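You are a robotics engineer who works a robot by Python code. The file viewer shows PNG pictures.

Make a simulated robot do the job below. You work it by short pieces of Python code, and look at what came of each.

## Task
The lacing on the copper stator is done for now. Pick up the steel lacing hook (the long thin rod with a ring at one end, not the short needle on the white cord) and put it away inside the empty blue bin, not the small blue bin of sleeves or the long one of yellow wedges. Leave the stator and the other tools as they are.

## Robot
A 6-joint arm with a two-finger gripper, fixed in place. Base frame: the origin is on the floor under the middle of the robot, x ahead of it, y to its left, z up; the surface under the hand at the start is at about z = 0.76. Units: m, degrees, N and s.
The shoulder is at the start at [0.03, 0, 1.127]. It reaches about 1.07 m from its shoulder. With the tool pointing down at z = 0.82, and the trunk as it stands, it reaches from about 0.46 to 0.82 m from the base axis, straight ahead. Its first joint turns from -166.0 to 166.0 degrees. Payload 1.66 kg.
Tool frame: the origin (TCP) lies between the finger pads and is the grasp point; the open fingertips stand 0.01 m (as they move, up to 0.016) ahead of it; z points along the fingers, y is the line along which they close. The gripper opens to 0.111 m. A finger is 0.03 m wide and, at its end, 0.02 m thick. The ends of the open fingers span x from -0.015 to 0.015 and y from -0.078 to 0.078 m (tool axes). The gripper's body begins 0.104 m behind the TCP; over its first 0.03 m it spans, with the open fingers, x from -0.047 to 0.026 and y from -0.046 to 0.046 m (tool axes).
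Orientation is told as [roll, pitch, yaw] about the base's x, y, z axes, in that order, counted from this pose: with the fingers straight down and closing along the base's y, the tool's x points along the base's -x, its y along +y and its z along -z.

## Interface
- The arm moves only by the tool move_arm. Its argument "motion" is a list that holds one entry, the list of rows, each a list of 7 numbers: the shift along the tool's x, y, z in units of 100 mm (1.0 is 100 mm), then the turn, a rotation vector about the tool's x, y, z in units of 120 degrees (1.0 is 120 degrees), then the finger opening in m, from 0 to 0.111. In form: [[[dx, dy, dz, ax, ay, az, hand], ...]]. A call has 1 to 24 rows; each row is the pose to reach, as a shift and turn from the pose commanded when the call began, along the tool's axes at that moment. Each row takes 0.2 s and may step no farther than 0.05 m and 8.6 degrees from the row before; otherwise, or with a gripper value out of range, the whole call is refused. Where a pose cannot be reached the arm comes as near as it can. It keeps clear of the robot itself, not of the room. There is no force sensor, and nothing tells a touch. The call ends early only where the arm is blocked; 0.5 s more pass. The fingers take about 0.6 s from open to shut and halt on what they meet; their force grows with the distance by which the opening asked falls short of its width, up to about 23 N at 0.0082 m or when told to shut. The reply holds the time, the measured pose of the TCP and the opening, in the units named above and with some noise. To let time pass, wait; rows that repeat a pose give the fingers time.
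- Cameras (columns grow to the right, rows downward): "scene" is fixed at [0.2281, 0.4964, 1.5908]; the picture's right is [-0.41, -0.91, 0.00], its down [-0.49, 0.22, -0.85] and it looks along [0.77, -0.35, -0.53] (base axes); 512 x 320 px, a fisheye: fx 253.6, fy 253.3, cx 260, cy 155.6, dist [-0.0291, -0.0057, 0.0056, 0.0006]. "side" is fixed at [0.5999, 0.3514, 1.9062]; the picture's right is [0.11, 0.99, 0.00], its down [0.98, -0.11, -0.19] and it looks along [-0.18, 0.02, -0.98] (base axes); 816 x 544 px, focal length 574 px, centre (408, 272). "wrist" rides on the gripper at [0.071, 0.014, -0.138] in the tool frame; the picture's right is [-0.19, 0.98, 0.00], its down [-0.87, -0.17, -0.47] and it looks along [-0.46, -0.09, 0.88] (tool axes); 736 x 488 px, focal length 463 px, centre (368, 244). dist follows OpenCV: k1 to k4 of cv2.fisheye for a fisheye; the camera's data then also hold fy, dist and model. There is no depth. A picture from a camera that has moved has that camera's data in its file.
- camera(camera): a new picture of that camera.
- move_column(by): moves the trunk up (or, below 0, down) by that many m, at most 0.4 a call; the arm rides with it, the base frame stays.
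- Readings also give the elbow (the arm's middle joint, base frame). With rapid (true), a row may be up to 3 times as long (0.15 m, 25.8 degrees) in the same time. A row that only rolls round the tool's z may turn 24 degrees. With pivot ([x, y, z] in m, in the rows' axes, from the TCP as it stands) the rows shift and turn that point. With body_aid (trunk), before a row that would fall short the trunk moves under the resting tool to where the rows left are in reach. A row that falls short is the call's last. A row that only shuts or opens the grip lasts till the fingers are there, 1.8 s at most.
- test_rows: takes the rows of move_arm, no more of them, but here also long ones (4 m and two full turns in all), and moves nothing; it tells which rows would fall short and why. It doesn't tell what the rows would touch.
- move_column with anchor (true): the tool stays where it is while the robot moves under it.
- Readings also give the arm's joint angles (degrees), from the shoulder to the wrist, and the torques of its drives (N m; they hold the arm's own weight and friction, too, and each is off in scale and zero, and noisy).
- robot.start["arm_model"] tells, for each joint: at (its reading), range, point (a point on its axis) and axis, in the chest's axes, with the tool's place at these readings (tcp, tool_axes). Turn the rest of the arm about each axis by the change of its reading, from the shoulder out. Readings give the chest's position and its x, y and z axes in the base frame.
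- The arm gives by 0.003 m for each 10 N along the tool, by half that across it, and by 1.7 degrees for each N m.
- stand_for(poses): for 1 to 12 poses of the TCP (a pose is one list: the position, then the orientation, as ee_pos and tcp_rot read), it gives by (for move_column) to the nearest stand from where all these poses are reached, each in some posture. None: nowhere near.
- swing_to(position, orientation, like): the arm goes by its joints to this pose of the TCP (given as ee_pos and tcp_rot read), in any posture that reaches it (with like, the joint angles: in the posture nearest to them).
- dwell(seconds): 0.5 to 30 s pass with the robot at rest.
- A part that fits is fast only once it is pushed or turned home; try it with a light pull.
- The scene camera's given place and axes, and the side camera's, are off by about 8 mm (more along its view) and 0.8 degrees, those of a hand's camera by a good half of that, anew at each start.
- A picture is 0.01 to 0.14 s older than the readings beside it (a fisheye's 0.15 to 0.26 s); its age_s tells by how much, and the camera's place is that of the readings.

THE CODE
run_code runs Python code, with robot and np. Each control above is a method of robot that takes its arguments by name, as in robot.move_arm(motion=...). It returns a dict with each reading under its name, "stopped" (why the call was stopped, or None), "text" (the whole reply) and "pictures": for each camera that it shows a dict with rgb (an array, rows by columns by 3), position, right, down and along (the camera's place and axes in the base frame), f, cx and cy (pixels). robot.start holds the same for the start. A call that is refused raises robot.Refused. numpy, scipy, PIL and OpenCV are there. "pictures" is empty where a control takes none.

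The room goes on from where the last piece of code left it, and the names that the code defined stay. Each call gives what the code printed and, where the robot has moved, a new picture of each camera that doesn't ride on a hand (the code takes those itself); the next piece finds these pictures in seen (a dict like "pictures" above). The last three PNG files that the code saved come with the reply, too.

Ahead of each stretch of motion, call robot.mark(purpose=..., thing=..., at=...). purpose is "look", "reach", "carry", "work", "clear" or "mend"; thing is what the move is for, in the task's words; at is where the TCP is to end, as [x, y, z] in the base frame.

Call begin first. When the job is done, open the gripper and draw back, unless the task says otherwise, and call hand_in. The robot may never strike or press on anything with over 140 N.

Request:
begin()

```text
The code runs in /workdir/runs/start0.
clock: 0.0
ee_pos: [0.3599, 0.0935, 1.1427]
tcp_rot: [0.0, 0.0, 0.0]
opening: 0.1108
joint angles: [-15.8, -13.6, 0.0, 106.7, 0.0, 90.0, 15.8]
joint torques: [-0.03, -7.83, -0.65, -13.36, 0.05, 0.02, 0.09]
elbow: [-0.0537, -0.0219, 1.4911]
trunk travel left (down, up): [-0.125, 0.465]
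chest position: [0.0, 0.0001, 1.1287]
chest axes: [[1.0, 0.0004, 0.0], [-0.0004, 1.0, 0.0], [0.0, 0.0, 1.0]]
at 0 s; pictures: scene, side
```

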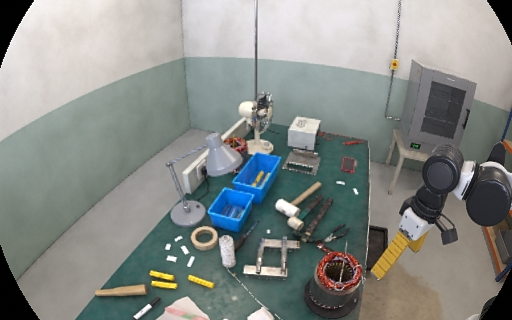

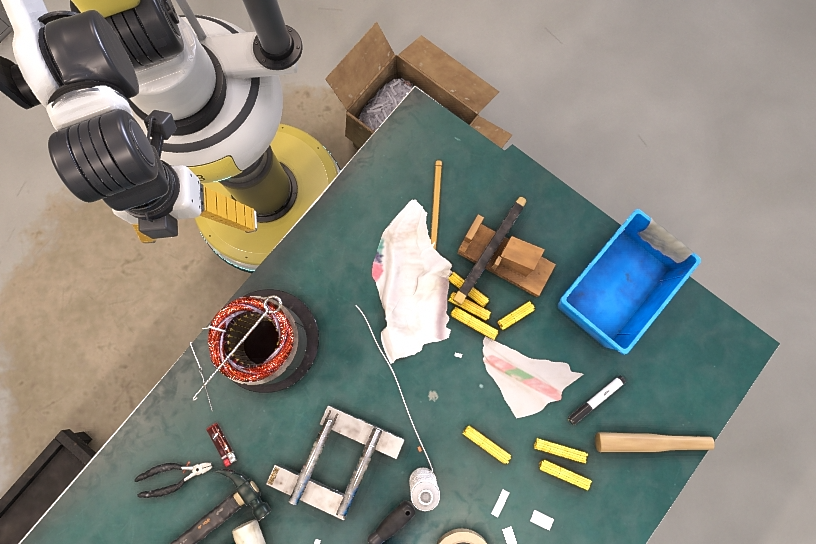

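```python
from PIL import Image
import cv2
print(robot.start.keys())
for k,v in robot.start.items():
    if k not in ('pictures','text'): print(k,v)
P=robot.start['pictures']
for k,v in P.items():
    print(k,{a:b for a,b in v.items() if a!='rgb'})
w=robot.camera(camera='wrist')
print(w['text'])
W0=w['pictures']['wrist']
print({a:b for a,b in W0.items() if a!='rgb'})
Image.fromarray(W0['rgb']).save('w0.png')
def crop(p,box,s,name):
    im=Image.fromarray(p['rgb']).crop(box); im=im.resize((im.width*s,im.height*s),Image.BICUBIC); im.save(name)
crop(P['side'],(170,270,340,430),6,'c1.png')
crop(P['scene'],(280,220,400,320),8,'c2.png')
```

```text
dict_keys(['stopped', 'text', 'clock', 'ee_pos', 'tcp_rot', 'opening', 'joint angles', 'joint torques', 'elbow', 'trunk travel left (down, up)', 'chest position', 'chest axes', 'pictures', 'arm_model'])
stopped None
clock 0.0
ee_pos [0.3599, 0.0935, 1.1427]
tcp_rot [0.0, 0.0, 0.0]
opening 0.1108
joint angles [-15.8, -13.6, 0.0, 106.7, 0.0, 90.0, 15.8]
joint torques [-0.03, -7.83, -0.65, -13.36, 0.05, 0.02, 0.09]
elbow [-0.0537, -0.0219, 1.4911]
trunk travel left (down, up) [-0.125, 0.465]
chest position [0.0, 0.0001, 1.1287]
chest axes [[1.0, 0.0004, 0.0], [-0.0004, 1.0, 0.0], [0.0, 0.0, 1.0]]
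arm_model {'at': [-15.8, -13.62, 0.0, 106.74, 0.0, 89.98, 15.78], 'range': [[-164.0, 164.0], [-52.0, 84.0], [0.0, 0.0], [28.0, 167.0], [-164.0, 164.0], [-115.0, 115.0], [-172.0, 172.0]], 'point': [[0.03, 0.0, -0.1675], [0.03, 0.0, 0.0], [0.0046, -0.0072, 0.1092], [-0.0548, -0.024, 0.3639], [0.2636, 0.0661, 0.2643], [0.3599, 0.0933, 0.2643], [0.3599, 0.0933, 0.1993]], 'axis': [[0.0, 0.0, -1.0], [0.0, 0.0, 0.0], [0.0, 0.0, 0.0], [0.0, 0.0, 0.0], [0.9622, 0.2723, 0.0], [-0.2723, 0.9622, 0.0], [0.0003, 0.0, -1.0]], 'slides': [False, False, False, False, False, False, False], 'tcp': [0.3599, 0.0933, 0.0145], 'tool_axes': [[-1.0, -0.0004, -0.0003], [-0.0004, 1.0, 0.0], [0.0003, 0.0, -1.0]]}
scene {'position': array([0.2281, 0.4964, 1.5908]), 'right': array([-0.4083, -0.9128,  0.    ]), 'down': array([-0.4867,  0.2177, -0.846 ]), 'along': array([ 0.7723, -0.3454, -0.5332]), 'f': 253.6, 'cx': 260.0, 'cy': 155.6, 'fy': 253.3, 'dist': array([-0.0291, -0.0057,  0.0056,  0.0006]), 'model': 'fisheye', 'age_s': 0.212}
wrist {'position': array([0.2889, 0.1073, 1.28  ]), 'right': array([ 1.897e-01,  9.819e-01, -4.000e-04]), 'down': array([ 0.8655, -0.167 ,  0.4723]), 'along': array([ 0.4635, -0.0899, -0.8815]), 'f': 462.9, 'cx': 368.0, 'cy': 244.0, 'age_s': 0.023}
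side {'position': array([0.5999, 0.3514, 1.9062]), 'right': array([0.1142, 0.9935, 0.    ]), 'down': array([ 0.9761, -0.1122, -0.1862]), 'along': array([-0.185 ,  0.0213, -0.9825]), 'f': 574.1, 'cx': 408.0, 'cy': 272.0, 'age_s': 0.11}
taken
{'position': array([0.2889, 0.1073, 1.28  ]), 'right': array([ 1.897e-01,  9.819e-01, -4.000e-04]), 'down': array([ 0.8655, -0.167 ,  0.4723]), 'along': array([ 0.4635, -0.0899, -0.8815]), 'f': 462.9, 'cx': 368.0, 'cy': 244.0, 'age_s': 0.023}
at 0 s; pictures: w0.png, c1.png, c2.png
```

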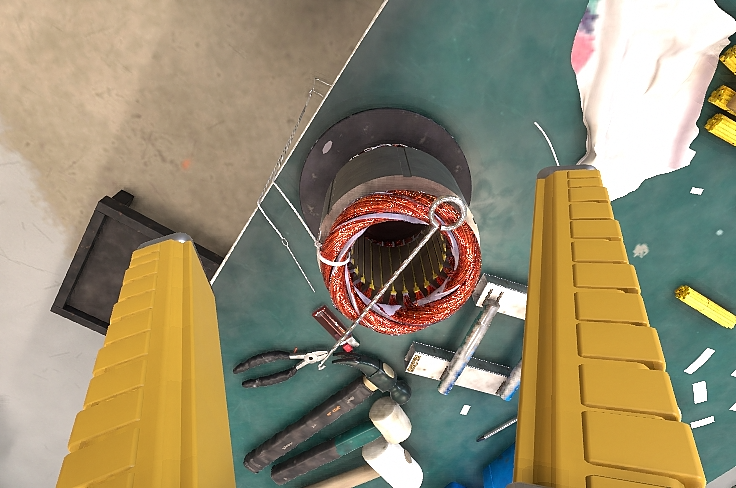

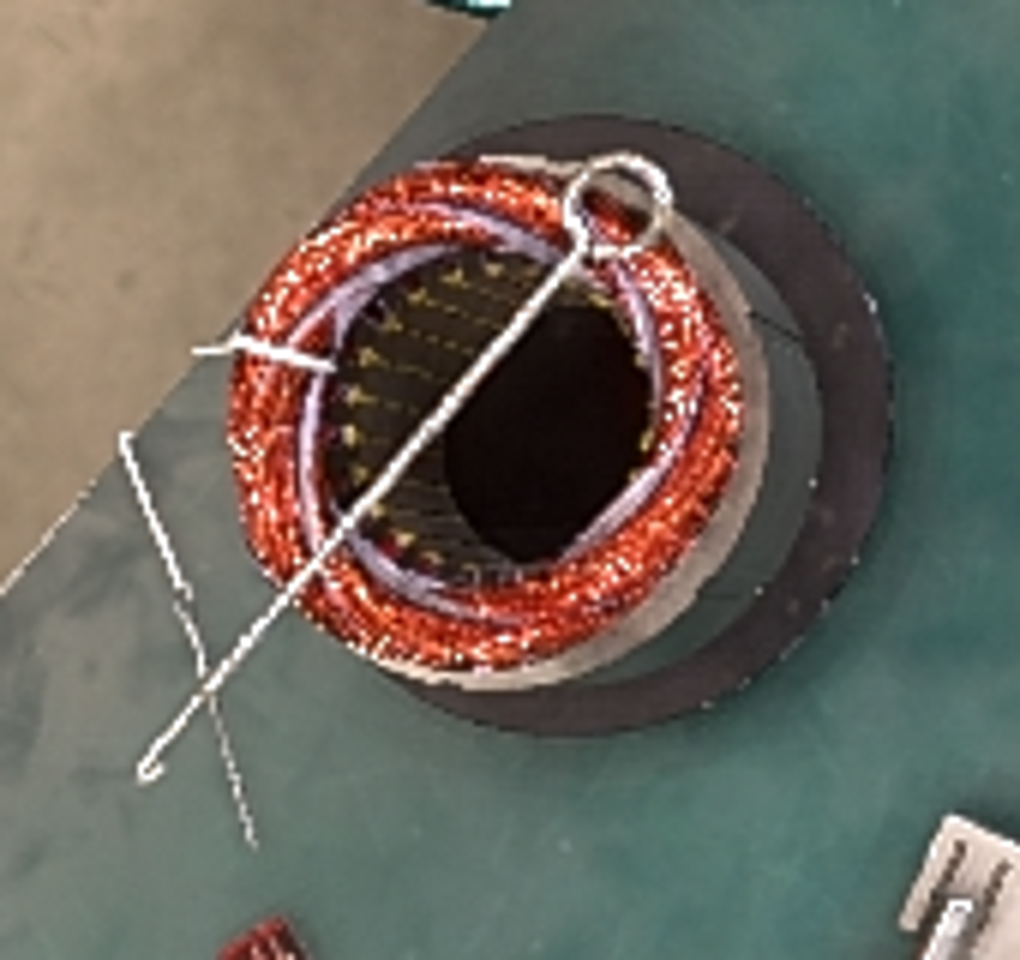

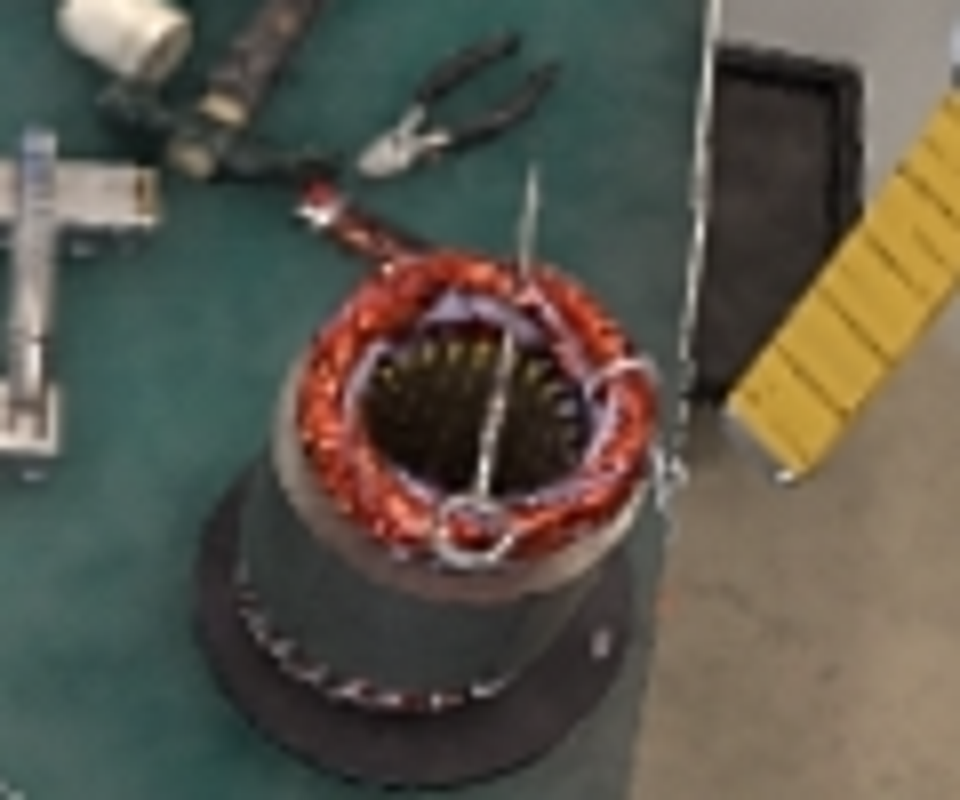

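```python
crop(W0,(290,170,500,380),5,'c1.png')
crop(P['side'],(540,190,720,370),5,'c2.png')
def ray(p,u,v):
    if p.get('model')=='fisheye':
        K=np.array([[p['f'],0,p['cx']],[0,p['fy'],p['cy']],[0,0,1]])
        x,y=cv2.fisheye.undistortPoints(np.array([[[u,v]]],float),K,np.array(p['dist']))[0,0]
    else:
        x,y=(u-p['cx'])/p['f'],(v-p['cy'])/p['f']
    d=x*p['right']+y*p['down']+p['along']
    return np.array(p['position']),d/np.linalg.norm(d)
def tri(obs):
    A=np.zeros((3,3));b=np.zeros(3);rs=[]
    for p,u,v in obs:
        o,d=ray(p,u,v);M=np.eye(3)-np.outer(d,d);A+=M;b+=M@o;rs.append((o,M))
    X=np.linalg.solve(A,b)
    return X.round(4),[round(np.linalg.norm(M@(X-o)),4) for o,M in rs]
def onz(p,u,v,z):
    o,d=ray(p,u,v);return o+d*(z-o[2])/d[2]
def proj(p,X):
    d=np.array(X)-p['position'];c=np.array([d@p['right'],d@p['down'],d@p['along']])
    if p.get('model')=='fisheye':
        K=np.array([[p['f'],0,p['cx']],[0,p['fy'],p['cy']],[0,0,1]])
        return cv2.fisheye.distortPoints(np.array([[c[:2]/c[2]]]),K,np.array(p['dist']))[0,0]
    return np.array([p['cx']+p['f']*c[0]/c[2],p['cy']+p['f']*c[1]/c[2]])
S=P['side'];C=P['scene']
ringo=[(S,170+618/6,270+205/6),(C,280+475/8,220+532/8),(W0,448,213)]
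tipo=[(S,170+145/6,270+778/6),(C,280+533/8,220+165/8),(W0,320,368)]
for o in (ringo,tipo):
    print(tri(o),tri(o[:2]),tri([o[0],o[2]]),tri(o[1:]))
```

```text
(array([0.4469, 0.1421, 0.9313]), [np.float64(0.0053), np.float64(0.0098), np.float64(0.0084)]) (array([0.4442, 0.1352, 0.9096]), [np.float64(0.0037), np.float64(0.0037)]) (array([0.4482, 0.1404, 0.948 ]), [np.float64(0.0), np.float64(0.0)]) (array([0.449 , 0.1441, 0.9271]), [np.float64(0.0086), np.float64(0.0086)])
(array([0.5902, 0.0012, 0.9254]), [np.float64(0.0073), np.float64(0.0165), np.float64(0.0122)]) (array([ 0.5928, -0.0142,  0.8891]), [np.float64(0.0062), np.float64(0.0062)]) (array([0.59  , 0.0011, 0.9439]), [np.float64(0.0009), np.float64(0.0009)]) (array([0.5864, 0.0076, 0.9298]), [np.float64(0.014), np.float64(0.014)])
at 0 s; pictures: c1.png, c2.png
```

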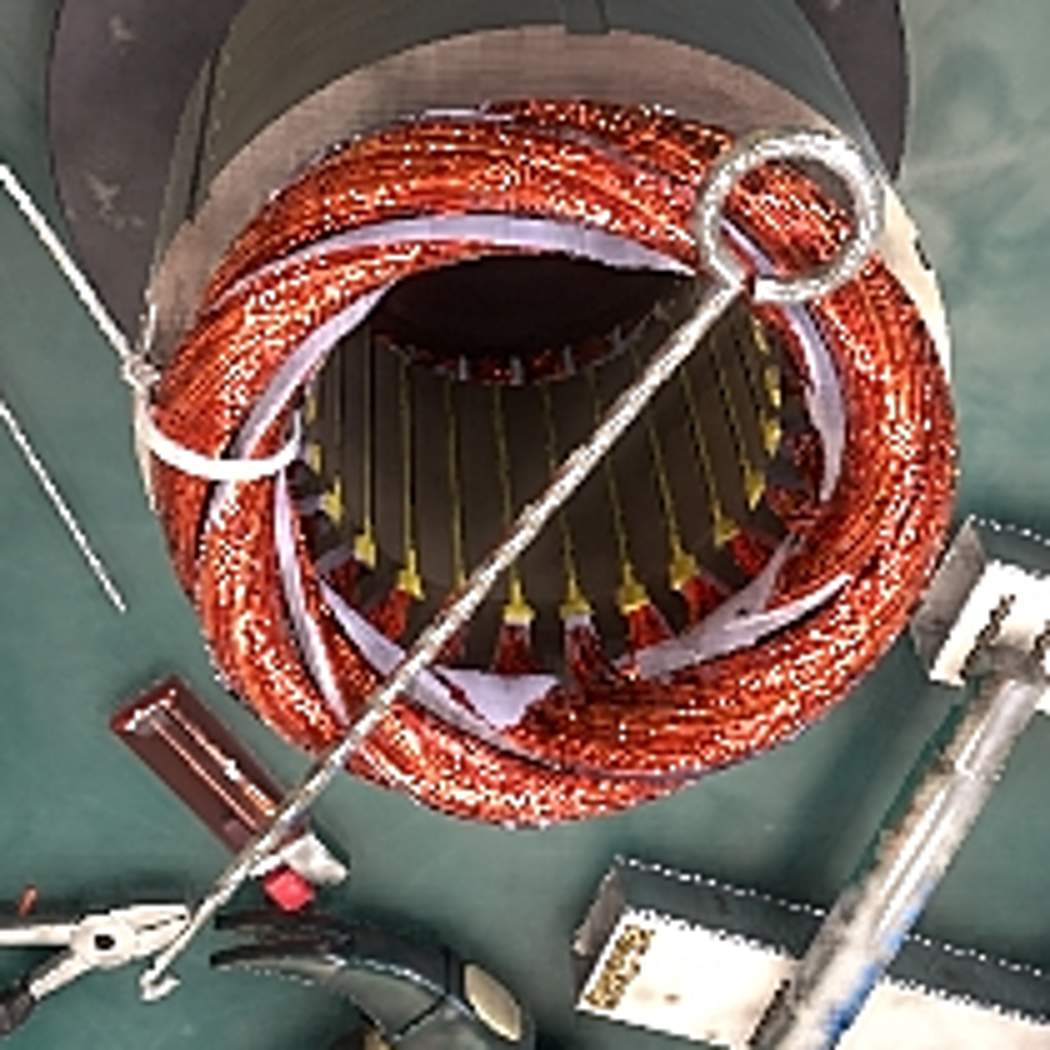

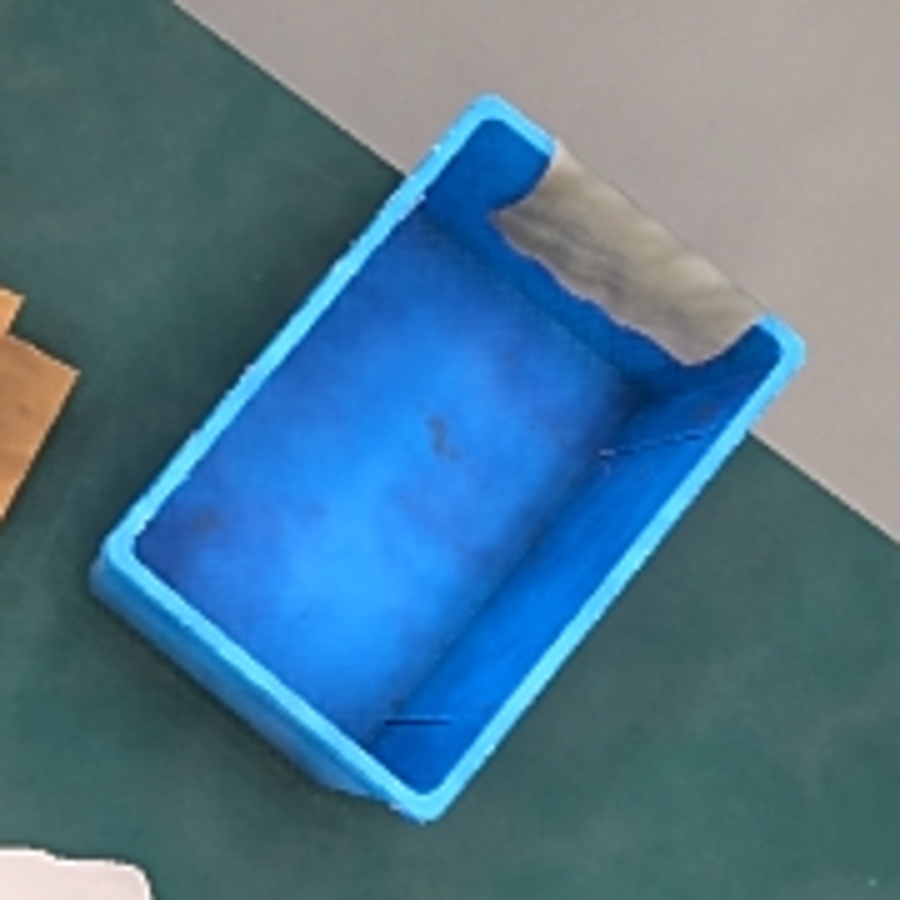

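```python
crop(S,(120,330,560,544),3,'c1.png')
crop(C,(90,180,380,320),5,'c2.png')
crop(W0,(200,0,736,488),2,'c3.png')
```

```text
at 0 s; pictures: c1.png, c2.png, c3.png
```

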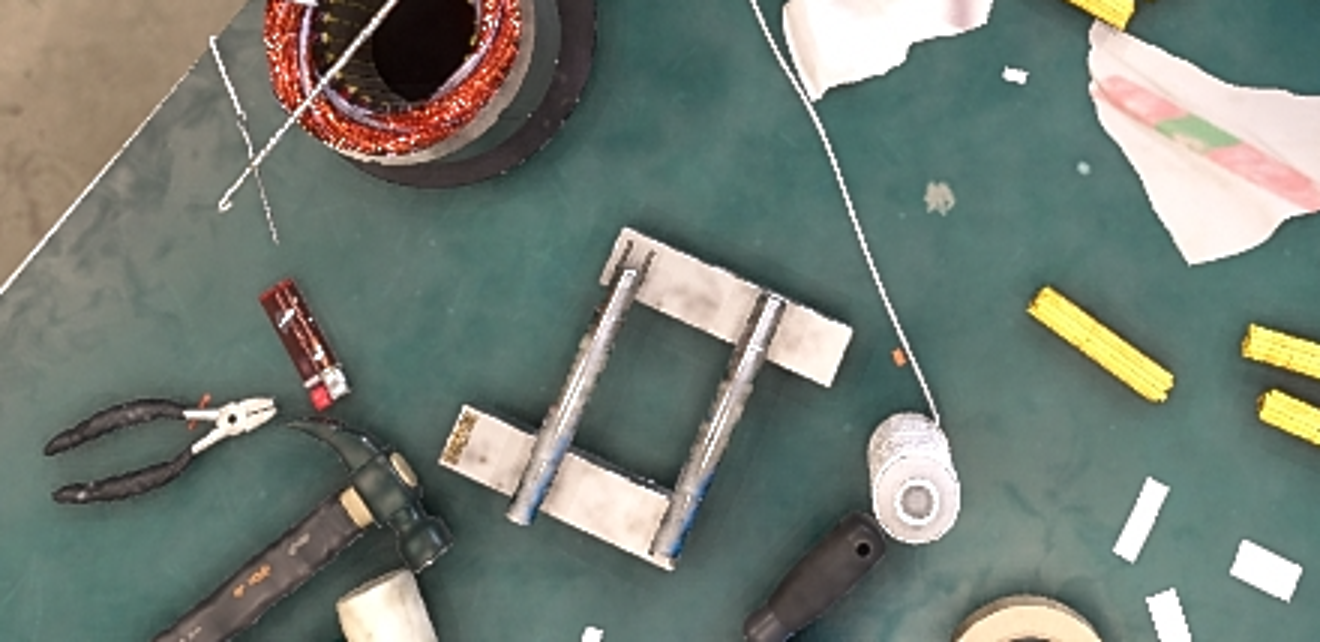

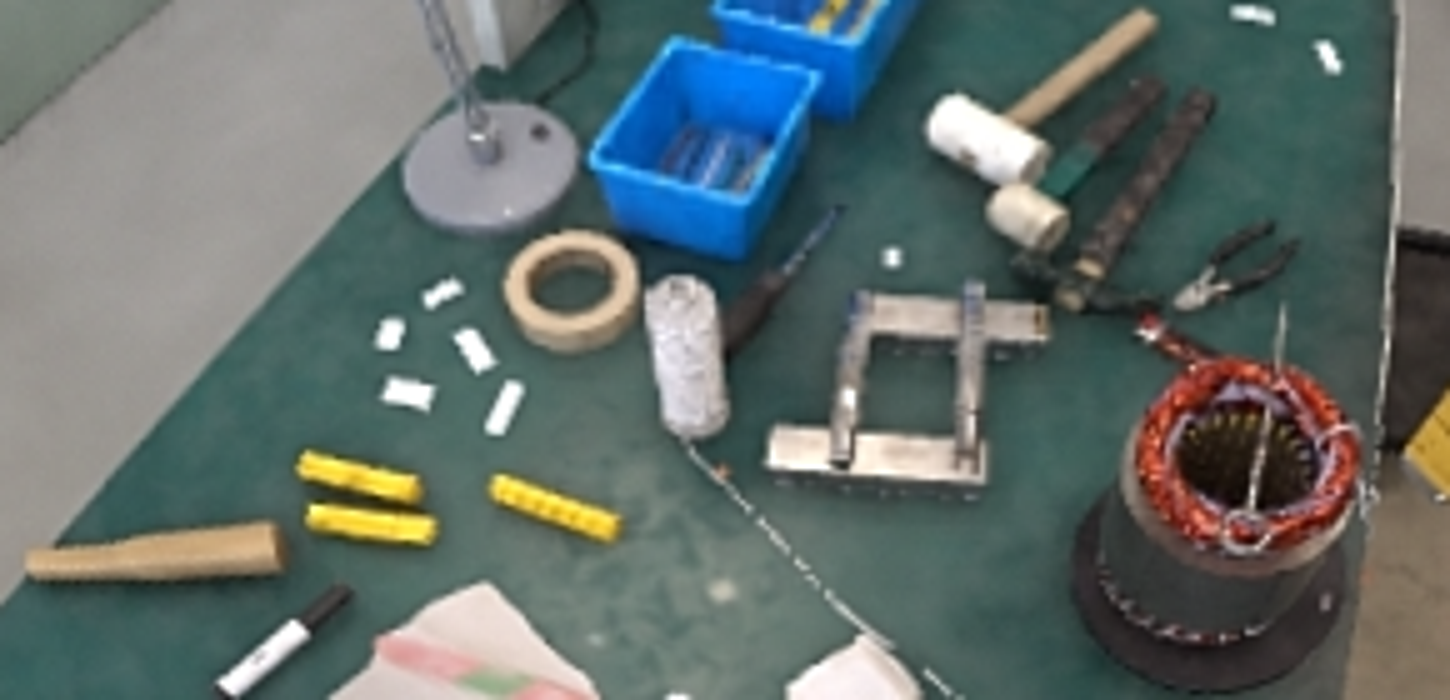

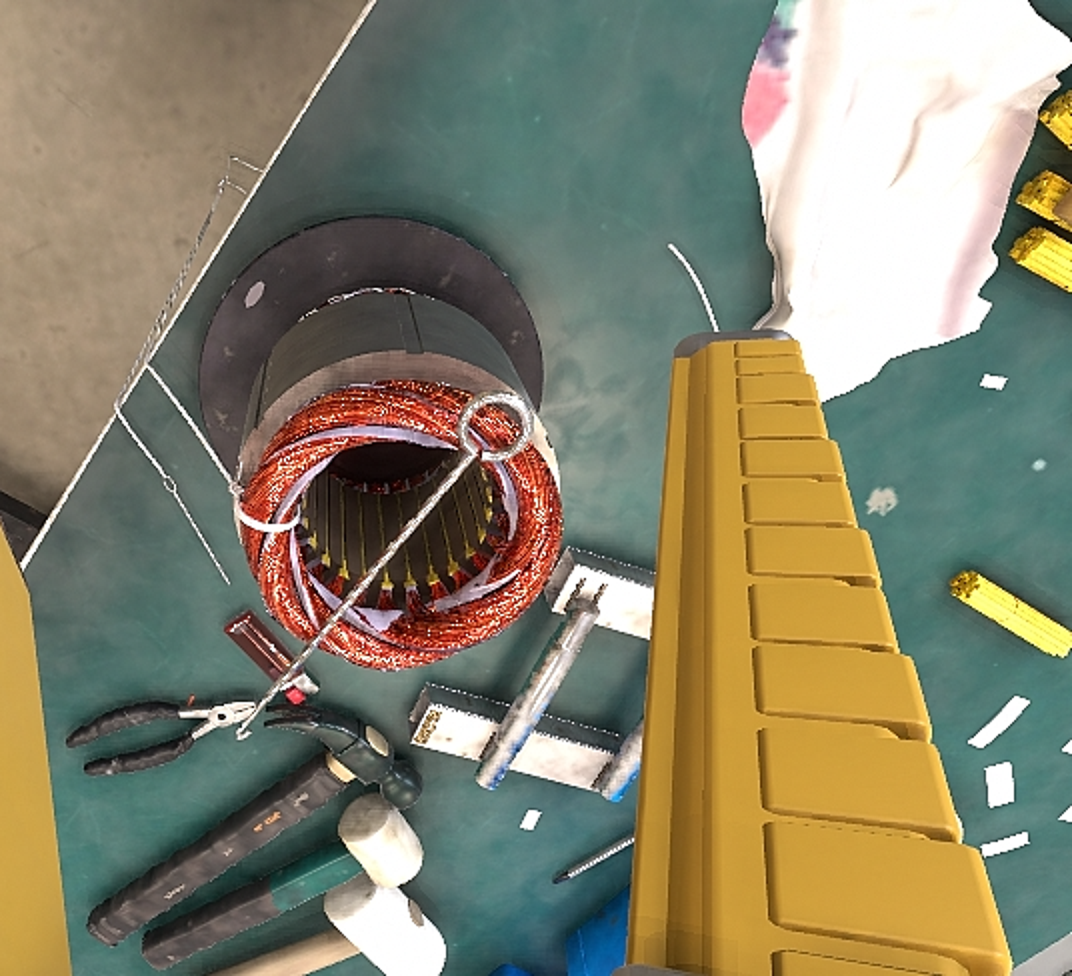

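```python
from scipy.optimize import least_squares
from scipy.spatial.transform import Rotation as Rot
s=lambda x,y:('S',120+x/3,330+y/3)
c=lambda x,y:('C',90+x/5,180+y/5)
w_=lambda x,y:('W0',200+x/2,y/2)
F={ 'blot':([s(939,197),c(720,590),w_(881,500)],1),
 'dot':([s(1084,168),c(597,638),w_(1038,465)],1),
 'wp':([s(1015,75),w_(993,382)],1),
 'strip':([s(1141,520),c(505,408),w_(998,721)],1),
 'rect':([s(1266,570),c(408,394)],1),
 'sw':([s(592,636),c(892,257),w_(531,819)],1),
 'or':([s(898,357),c(722,470)],1),
 'ntip':([s(276,242),w_(229,583)],1),
 'btn':([s(319,397),c(1147,322),w_(295,696)],0),
 'ring':([('S',170+618/6,270+205/6),('C',280+475/8,220+532/8),('W0',290+790/5,170+216/5)],0),
 'tip':([('S',170+145/6,270+778/6),('C',280+533/8,220+165/8),('W0',290+150/5,170+995/5)],0),
 'neck':([('S',170+582/6,270+250/6),('W0',290+742/5,170+285/5)],0),
 'cend':([('S',357,306),w_(670,245)],1),
 'spot':([c(1326,601),w_(254,294)],0),
 'st3':([c(474,350),w_(999,784)],1),
 'st4':([c(442,293),w_(1004,844)],1),
 'fc':([s(439,462),c(1048,303),w_(412,742)],0),
}
cams={'S':S,'C':C,'W0':W0}
def adj(p,x):
    q=dict(p);R=Rot.from_rotvec(x[3:6]).as_matrix()
    q['position']=p['position']+x[:3]
    for k in('right','down','along'):q[k]=R@p[k]
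    return q
def adjw(p,x):
    # error fixed in camera frame
    B=np.array([p['right'],p['down'],p['along']]).T
    return adj(p,np.r_[B@x[:3],B@x[3:6]])
def BA(F,cams):
    names=list(F)
    X0=[tri([(cams[a],u,v) for a,u,v in F[n][0]])[0] for n in names]
    def getc(x):
        return {k:(adjw(p,x[0:6]) if k[0]=='S' else adjw(p,x[6:12]) if k[0]=='C' else adjw(p,x[12:18])) for k,p in cams.items()}
    def res(x):
        cc=getc(x);r=[]
        for i,n in enumerate(names):
            X=x[19+3*i:22+3*i]
            for a,u,v in F[n][0]:
                r+=list((proj(cc[a],X)-[u,v])/0.6)
            if F[n][1]: r.append((X[2]-x[18])/0.0015)
        sp=np.array([.005,.005,.008]+[np.radians(.55)]*3)
        r+=list(x[0:6]/sp)+list(x[6:12]/sp)+list(x[12:18]/(sp*.55))+[(x[18]-.76)/.006]
        return np.array(r)
    o=least_squares(res,np.r_[np.zeros(18),.76,np.ravel(X0)],loss='soft_l1')
    cov=np.linalg.inv(o.jac.T@o.jac);sd=np.sqrt(np.diag(cov))
    x=o.x
    print('cost',o.cost,'table',x[18].round(4),sd[18].round(4))
    for k in range(3):print(x[6*k:6*k+3].round(4),np.degrees(x[6*k+3:6*k+6]).round(2))
    cc=getc(x);out={}
    for i,n in enumerate(names):
        X=x[19+3*i:22+3*i];out[n]=X
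        print(n,X.round(4),sd[19+3*i:22+3*i].round(4),[float(np.linalg.norm(proj(cc[a],X)-[u,v]).round(1)) for a,u,v in F[n][0]])
    return cc,out,x
cc,pts,xb=BA(F,cams)
b=lambda x,y:(540+x/5,190+y/5)
for z in (.84,.86,.88):
    q=[onz(cc['S'],*b(*p),z) for p in [(490,115),(785,348),(425,797),(130,548)]]
    print(z,np.round(q,3).tolist(),[round(np.linalg.norm(q[i]-q[(i+1)%4]),3) for i in range(4)])
q=[onz(cc['S'],*b(*p),.763) for p in [(425,205),(635,385),(370,745)]]
print(np.round(q,3),[round(np.linalg.norm(q[i]-q[(i+1)%3]),3) for i in range(3)])
```

```text
cost 14.135359136224526 table 0.7593 0.0051
[ 0.0006 -0.0011  0.0005] [-0.21  0.37 -0.25]
[-0.0011 -0.0029  0.0122] [ 0.58  0.39 -0.13]
[-0.0002 -0.0008 -0.0008] [0.15 0.65 0.07]
blot [0.6376 0.4054 0.759 ] [0.0049 0.005  0.0052] [0.1, 0.3, 0.1]
dot [0.6299 0.5013 0.7595] [0.005  0.0055 0.0052] [0.2, 0.3, 0.1]
wp [0.5654 0.4646 0.7598] [0.0047 0.0052 0.0052] [0.2, 0.1]
strip [0.8494 0.5082 0.7586] [0.0064 0.0061 0.0054] [0.2, 0.0, 0.3]
rect [0.8878 0.5821 0.7593] [0.0068 0.0066 0.0053] [0.0, 0.1]
sw [0.8795 0.1579 0.7602] [0.0065 0.0054 0.0053] [0.8, 0.3, 0.8]
or [0.7343 0.3673 0.7594] [0.0055 0.0052 0.0053] [0.1, 0.1]
ntip [ 0.6184 -0.0234  0.7597] [0.0048 0.005  0.0052] [0.4, 0.2]
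btn [0.7166 0.0016 0.7674] [0.0054 0.0051 0.0056] [0.5, 0.5, 0.2]
ring [0.451  0.1455 0.9404] [0.0036 0.0034 0.0042] [0.4, 0.6, 0.0]
tip [0.5943 0.0055 0.938 ] [0.0043 0.0041 0.0042] [0.5, 2.8, 0.4]
neck [0.4623 0.1363 0.9396] [0.0037 0.0034 0.0044] [0.8, 0.3]
cend [0.4455 0.274  0.7589] [0.0041 0.0041 0.0053] [0.3, 0.2]
spot [0.4233 0.0408 0.7791] [0.0044 0.0042 0.0088] [0.1, 0.0]
st3 [0.9154 0.5179 0.7592] [0.0073 0.0067 0.0053] [0.2, 0.1]
st4 [0.9858 0.5317 0.7592] [0.008  0.007  0.0053] [0.1, 0.0]
fc [0.7615 0.0776 0.783 ] [0.0055 0.005  0.0054] [0.3, 0.7, 0.5]
0.84 [[0.337, 0.836, 0.84], [0.439, 0.931, 0.84], [0.591, 0.764, 0.84], [0.488, 0.671, 0.84]] [np.float64(0.14), np.float64(0.226), np.float64(0.14), np.float64(0.224)]
0.86 [[0.341, 0.827, 0.86], [0.442, 0.92, 0.86], [0.592, 0.756, 0.86], [0.49, 0.665, 0.86]] [np.float64(0.137), np.float64(0.222), np.float64(0.137), np.float64(0.22)]
0.88 [[0.346, 0.818, 0.88], [0.445, 0.909, 0.88], [0.592, 0.749, 0.88], [0.492, 0.659, 0.88]] [np.float64(0.135), np.float64(0.217), np.float64(0.134), np.float64(0.216)]
[[0.352 0.837 0.763]
 [0.436 0.909 0.763]
 [0.568 0.776 0.763]] [np.float64(0.11), np.float64(0.187), np.float64(0.224)]
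at 0 s; pictures: none, as the robot has not moved
```

```python
crop(S,(30,80,290,270),4,'c1.png')
crop(C,(350,130,512,300),6,'c2.png')
R0=np.diag([-1.,1,-1])
def Rof(rpy): return Rot.from_euler('xyz',rpy,degrees=True).as_matrix()@R0
def rpyof(R): return Rot.from_matrix(R@R0.T).as_euler('xyz',degrees=True)
def Rz(a): return Rot.from_euler('z',a,degrees=True).as_matrix()
def lean(az,t):
    # fingers point outward toward azimuth az by t degrees
    a=np.radians(az);return Rot.from_rotvec(np.radians(t)*np.array([np.sin(a),-np.cos(a),0])).as_matrix()
print(lean(60,20)@R0[:,2])
for t in (0,10,15,20,25,30):
    R=lean(61,t)@Rz(-25)@R0
    r=robot.stand_for(poses=[[0.465,0.795,0.785]+list(map(float,rpyof(R)))])
    print(t,r['text'] if isinstance(r,dict) else r)
```

```text
[ 0.17101007  0.29619813 -0.93969262]
0 by: None
10 by: None
15 by: None
20 by: None
25 by: None
30 by: None
at 0 s; pictures: scene, side, c1.png, c2.png
```

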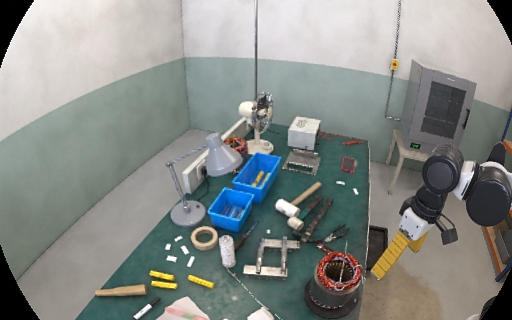

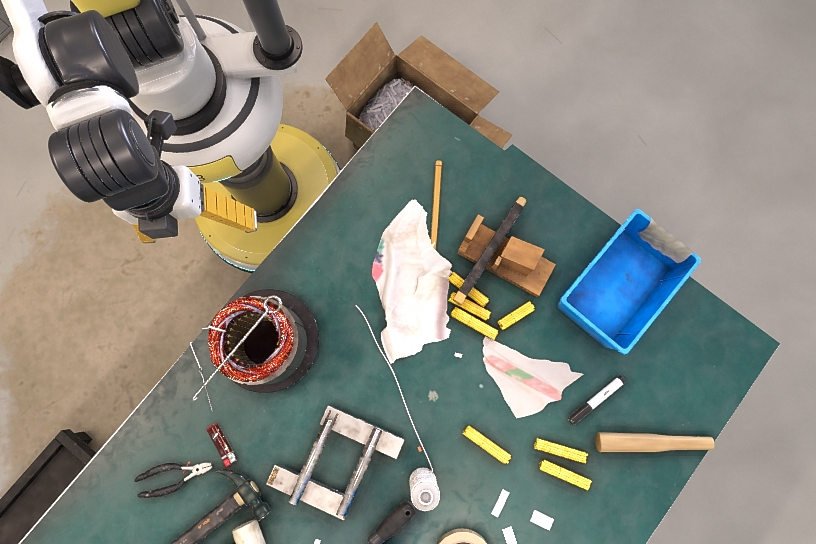

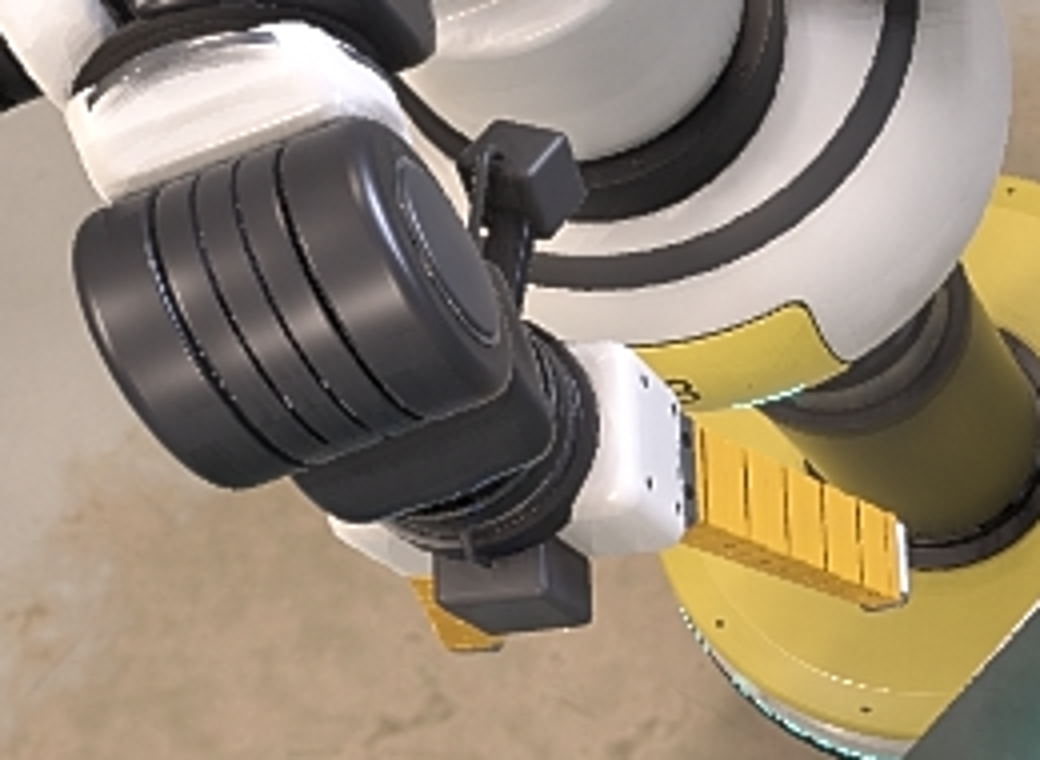

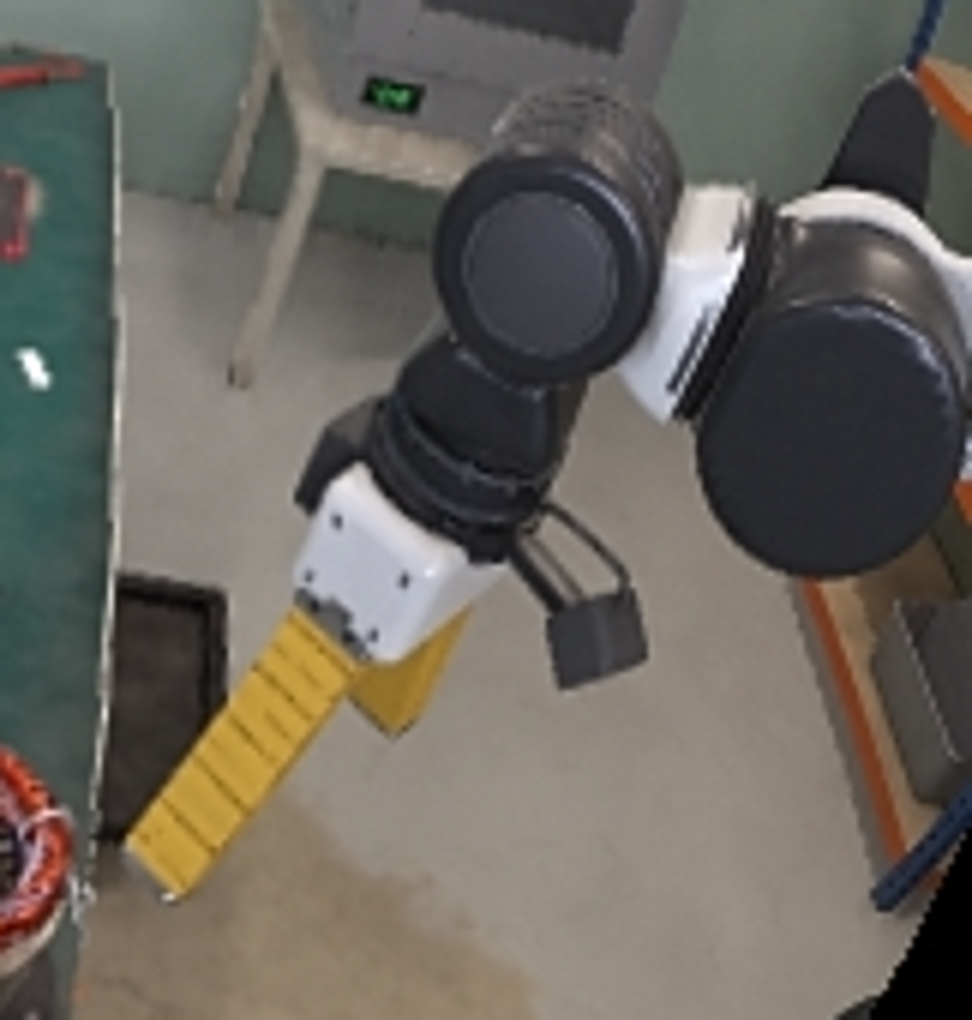

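```python
def sf(poses):
    r=robot.stand_for(poses=[[float(a) for a in list(p)+list(rpyof(R))] for p,R in poses]);return r
r=sf([([0.4,0.6,0.8],Rz(-25)@R0)]);print({k:v for k,v in r.items() if k!='pictures'})
u=np.array([np.cos(np.radians(61)),np.sin(np.radians(61)),0])
for t in (0,20,30,35,40,50):
    R=lean(61,t)@Rz(-25)@R0
    lo,hi=.7,1.1
    for i in range(7):
        m=(lo+hi)/2
        r=sf([(np.array([.03,0,.785])+m*u,R)])
        if r['by'] is None: hi=m
        else: lo=m;by=r['by']
    print(t,round(lo,3),by, round(lo-.25*np.sin(np.radians(t)),3))
```

```text
{'stopped': None, 'text': 'by: 0.0', 'by': 0.0}
0 0.778 -0.1 0.778
20 0.863 -0.1 0.777
30 0.9 -0.1 0.775
35 0.919 -0.1 0.775
40 0.934 -0.1 0.774
50 0.962 -0.1 0.771
at 0 s; pictures: scene, side
```

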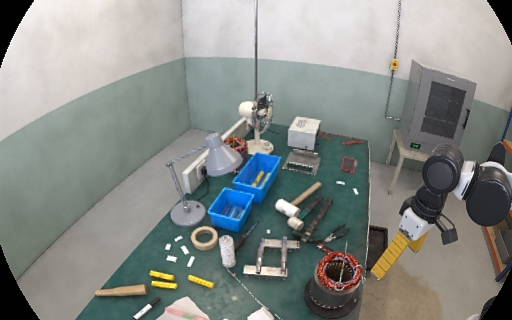

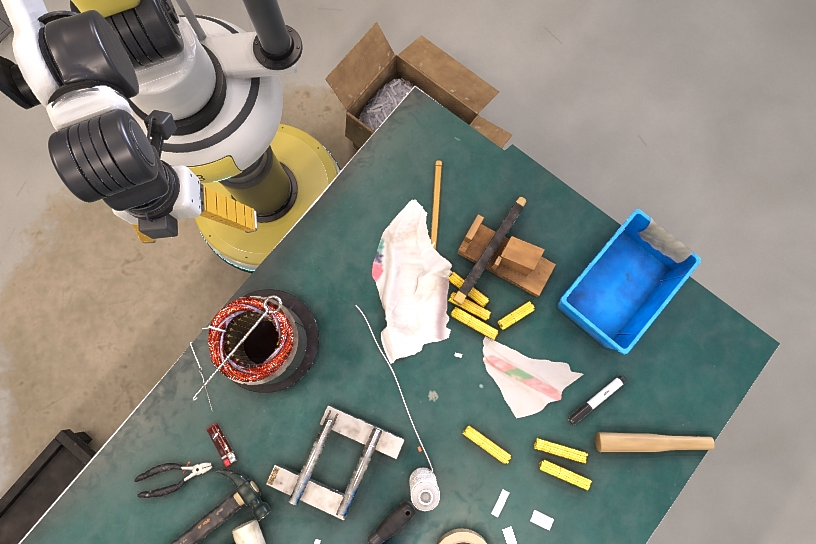

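```python
Tp=np.array(robot.start['ee_pos'])
def onx(u,v,x=0.015):
    o,d=ray(cc['W0'],u,v);o=R0.T@(o-Tp);d=R0.T@d
    return (o+d*(x-o[0])/d[0]).round(4)
for p in [(541,177),(599,170),(533,300),(637,270),(528,440),(690,427),(524,480),(705,480)]:print(p,onx(*p))
for p in [(133,253),(193,240),(57,485),(190,485)]:print(p,onx(*p))
# rectified top views at z=0.935
def rect(p,z,cx,cy,h,n=900):
    g=np.linspace(-h,h,n);Y,X=np.meshgrid(cy+g,cx+g)
    D=np.stack([X,Y,np.full_like(X,z)],-1)-p['position']
    a=D@p['along'];u=p['cx']+p['f']*(D@p['right'])/a-.5;v=p['cy']+p['f']*(D@p['down'])/a-.5
    im=cv2.remap(p['rgb'],u.astype('f4'),v.astype('f4'),cv2.INTER_CUBIC)
    for t in np.arange(np.ceil((cx-h)/.02)*.02,cx+h,.02):
        r=int((t-cx+h)/(2*h)*(n-1));cv2.line(im,(0,r),(12,r),(255,255,0),1);cv2.putText(im,'%.2f'%t,(14,r+4),0,.4,(255,255,0),1)
    for t in np.arange(np.ceil((cy-h)/.02)*.02,cy+h,.02):
        r=int((t-cy+h)/(2*h)*(n-1));cv2.line(im,(r,0),(r,12),(255,255,0),1);cv2.putText(im,'%.2f'%t,(r-14,24),0,.4,(255,255,0),1)
    return im
Image.fromarray(rect(cc['S'],.935,.51,.09,.1)).save('c1.png')
Image.fromarray(rect(cc['W0'],.935,.51,.09,.1)).save('c2.png')
Image.fromarray(rect(cc['S'],.85,.465,.795,.16)).save('c3.png')
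```

```text
(541, 177) [ 0.015   0.0577 -0.0049]
(599, 170) [ 0.015   0.0738 -0.0073]
(533, 300) [ 0.015   0.0364 -0.0636]
(637, 270) [ 0.015   0.0582 -0.0593]
(528, 440) [ 0.015   0.0259 -0.0942]
(690, 427) [ 0.015   0.0466 -0.0955]
(524, 480) [ 0.015   0.0236 -0.0999]
(705, 480) [ 0.015   0.044  -0.1027]
(133, 253) [ 0.015  -0.0721 -0.0077]
(193, 240) [ 0.015  -0.0526 -0.0058]
(57, 485) [ 0.015  -0.0459 -0.091 ]
(190, 485) [ 0.015  -0.0231 -0.0942]
at 0 s; pictures: c1.png, c2.png, c3.png
```

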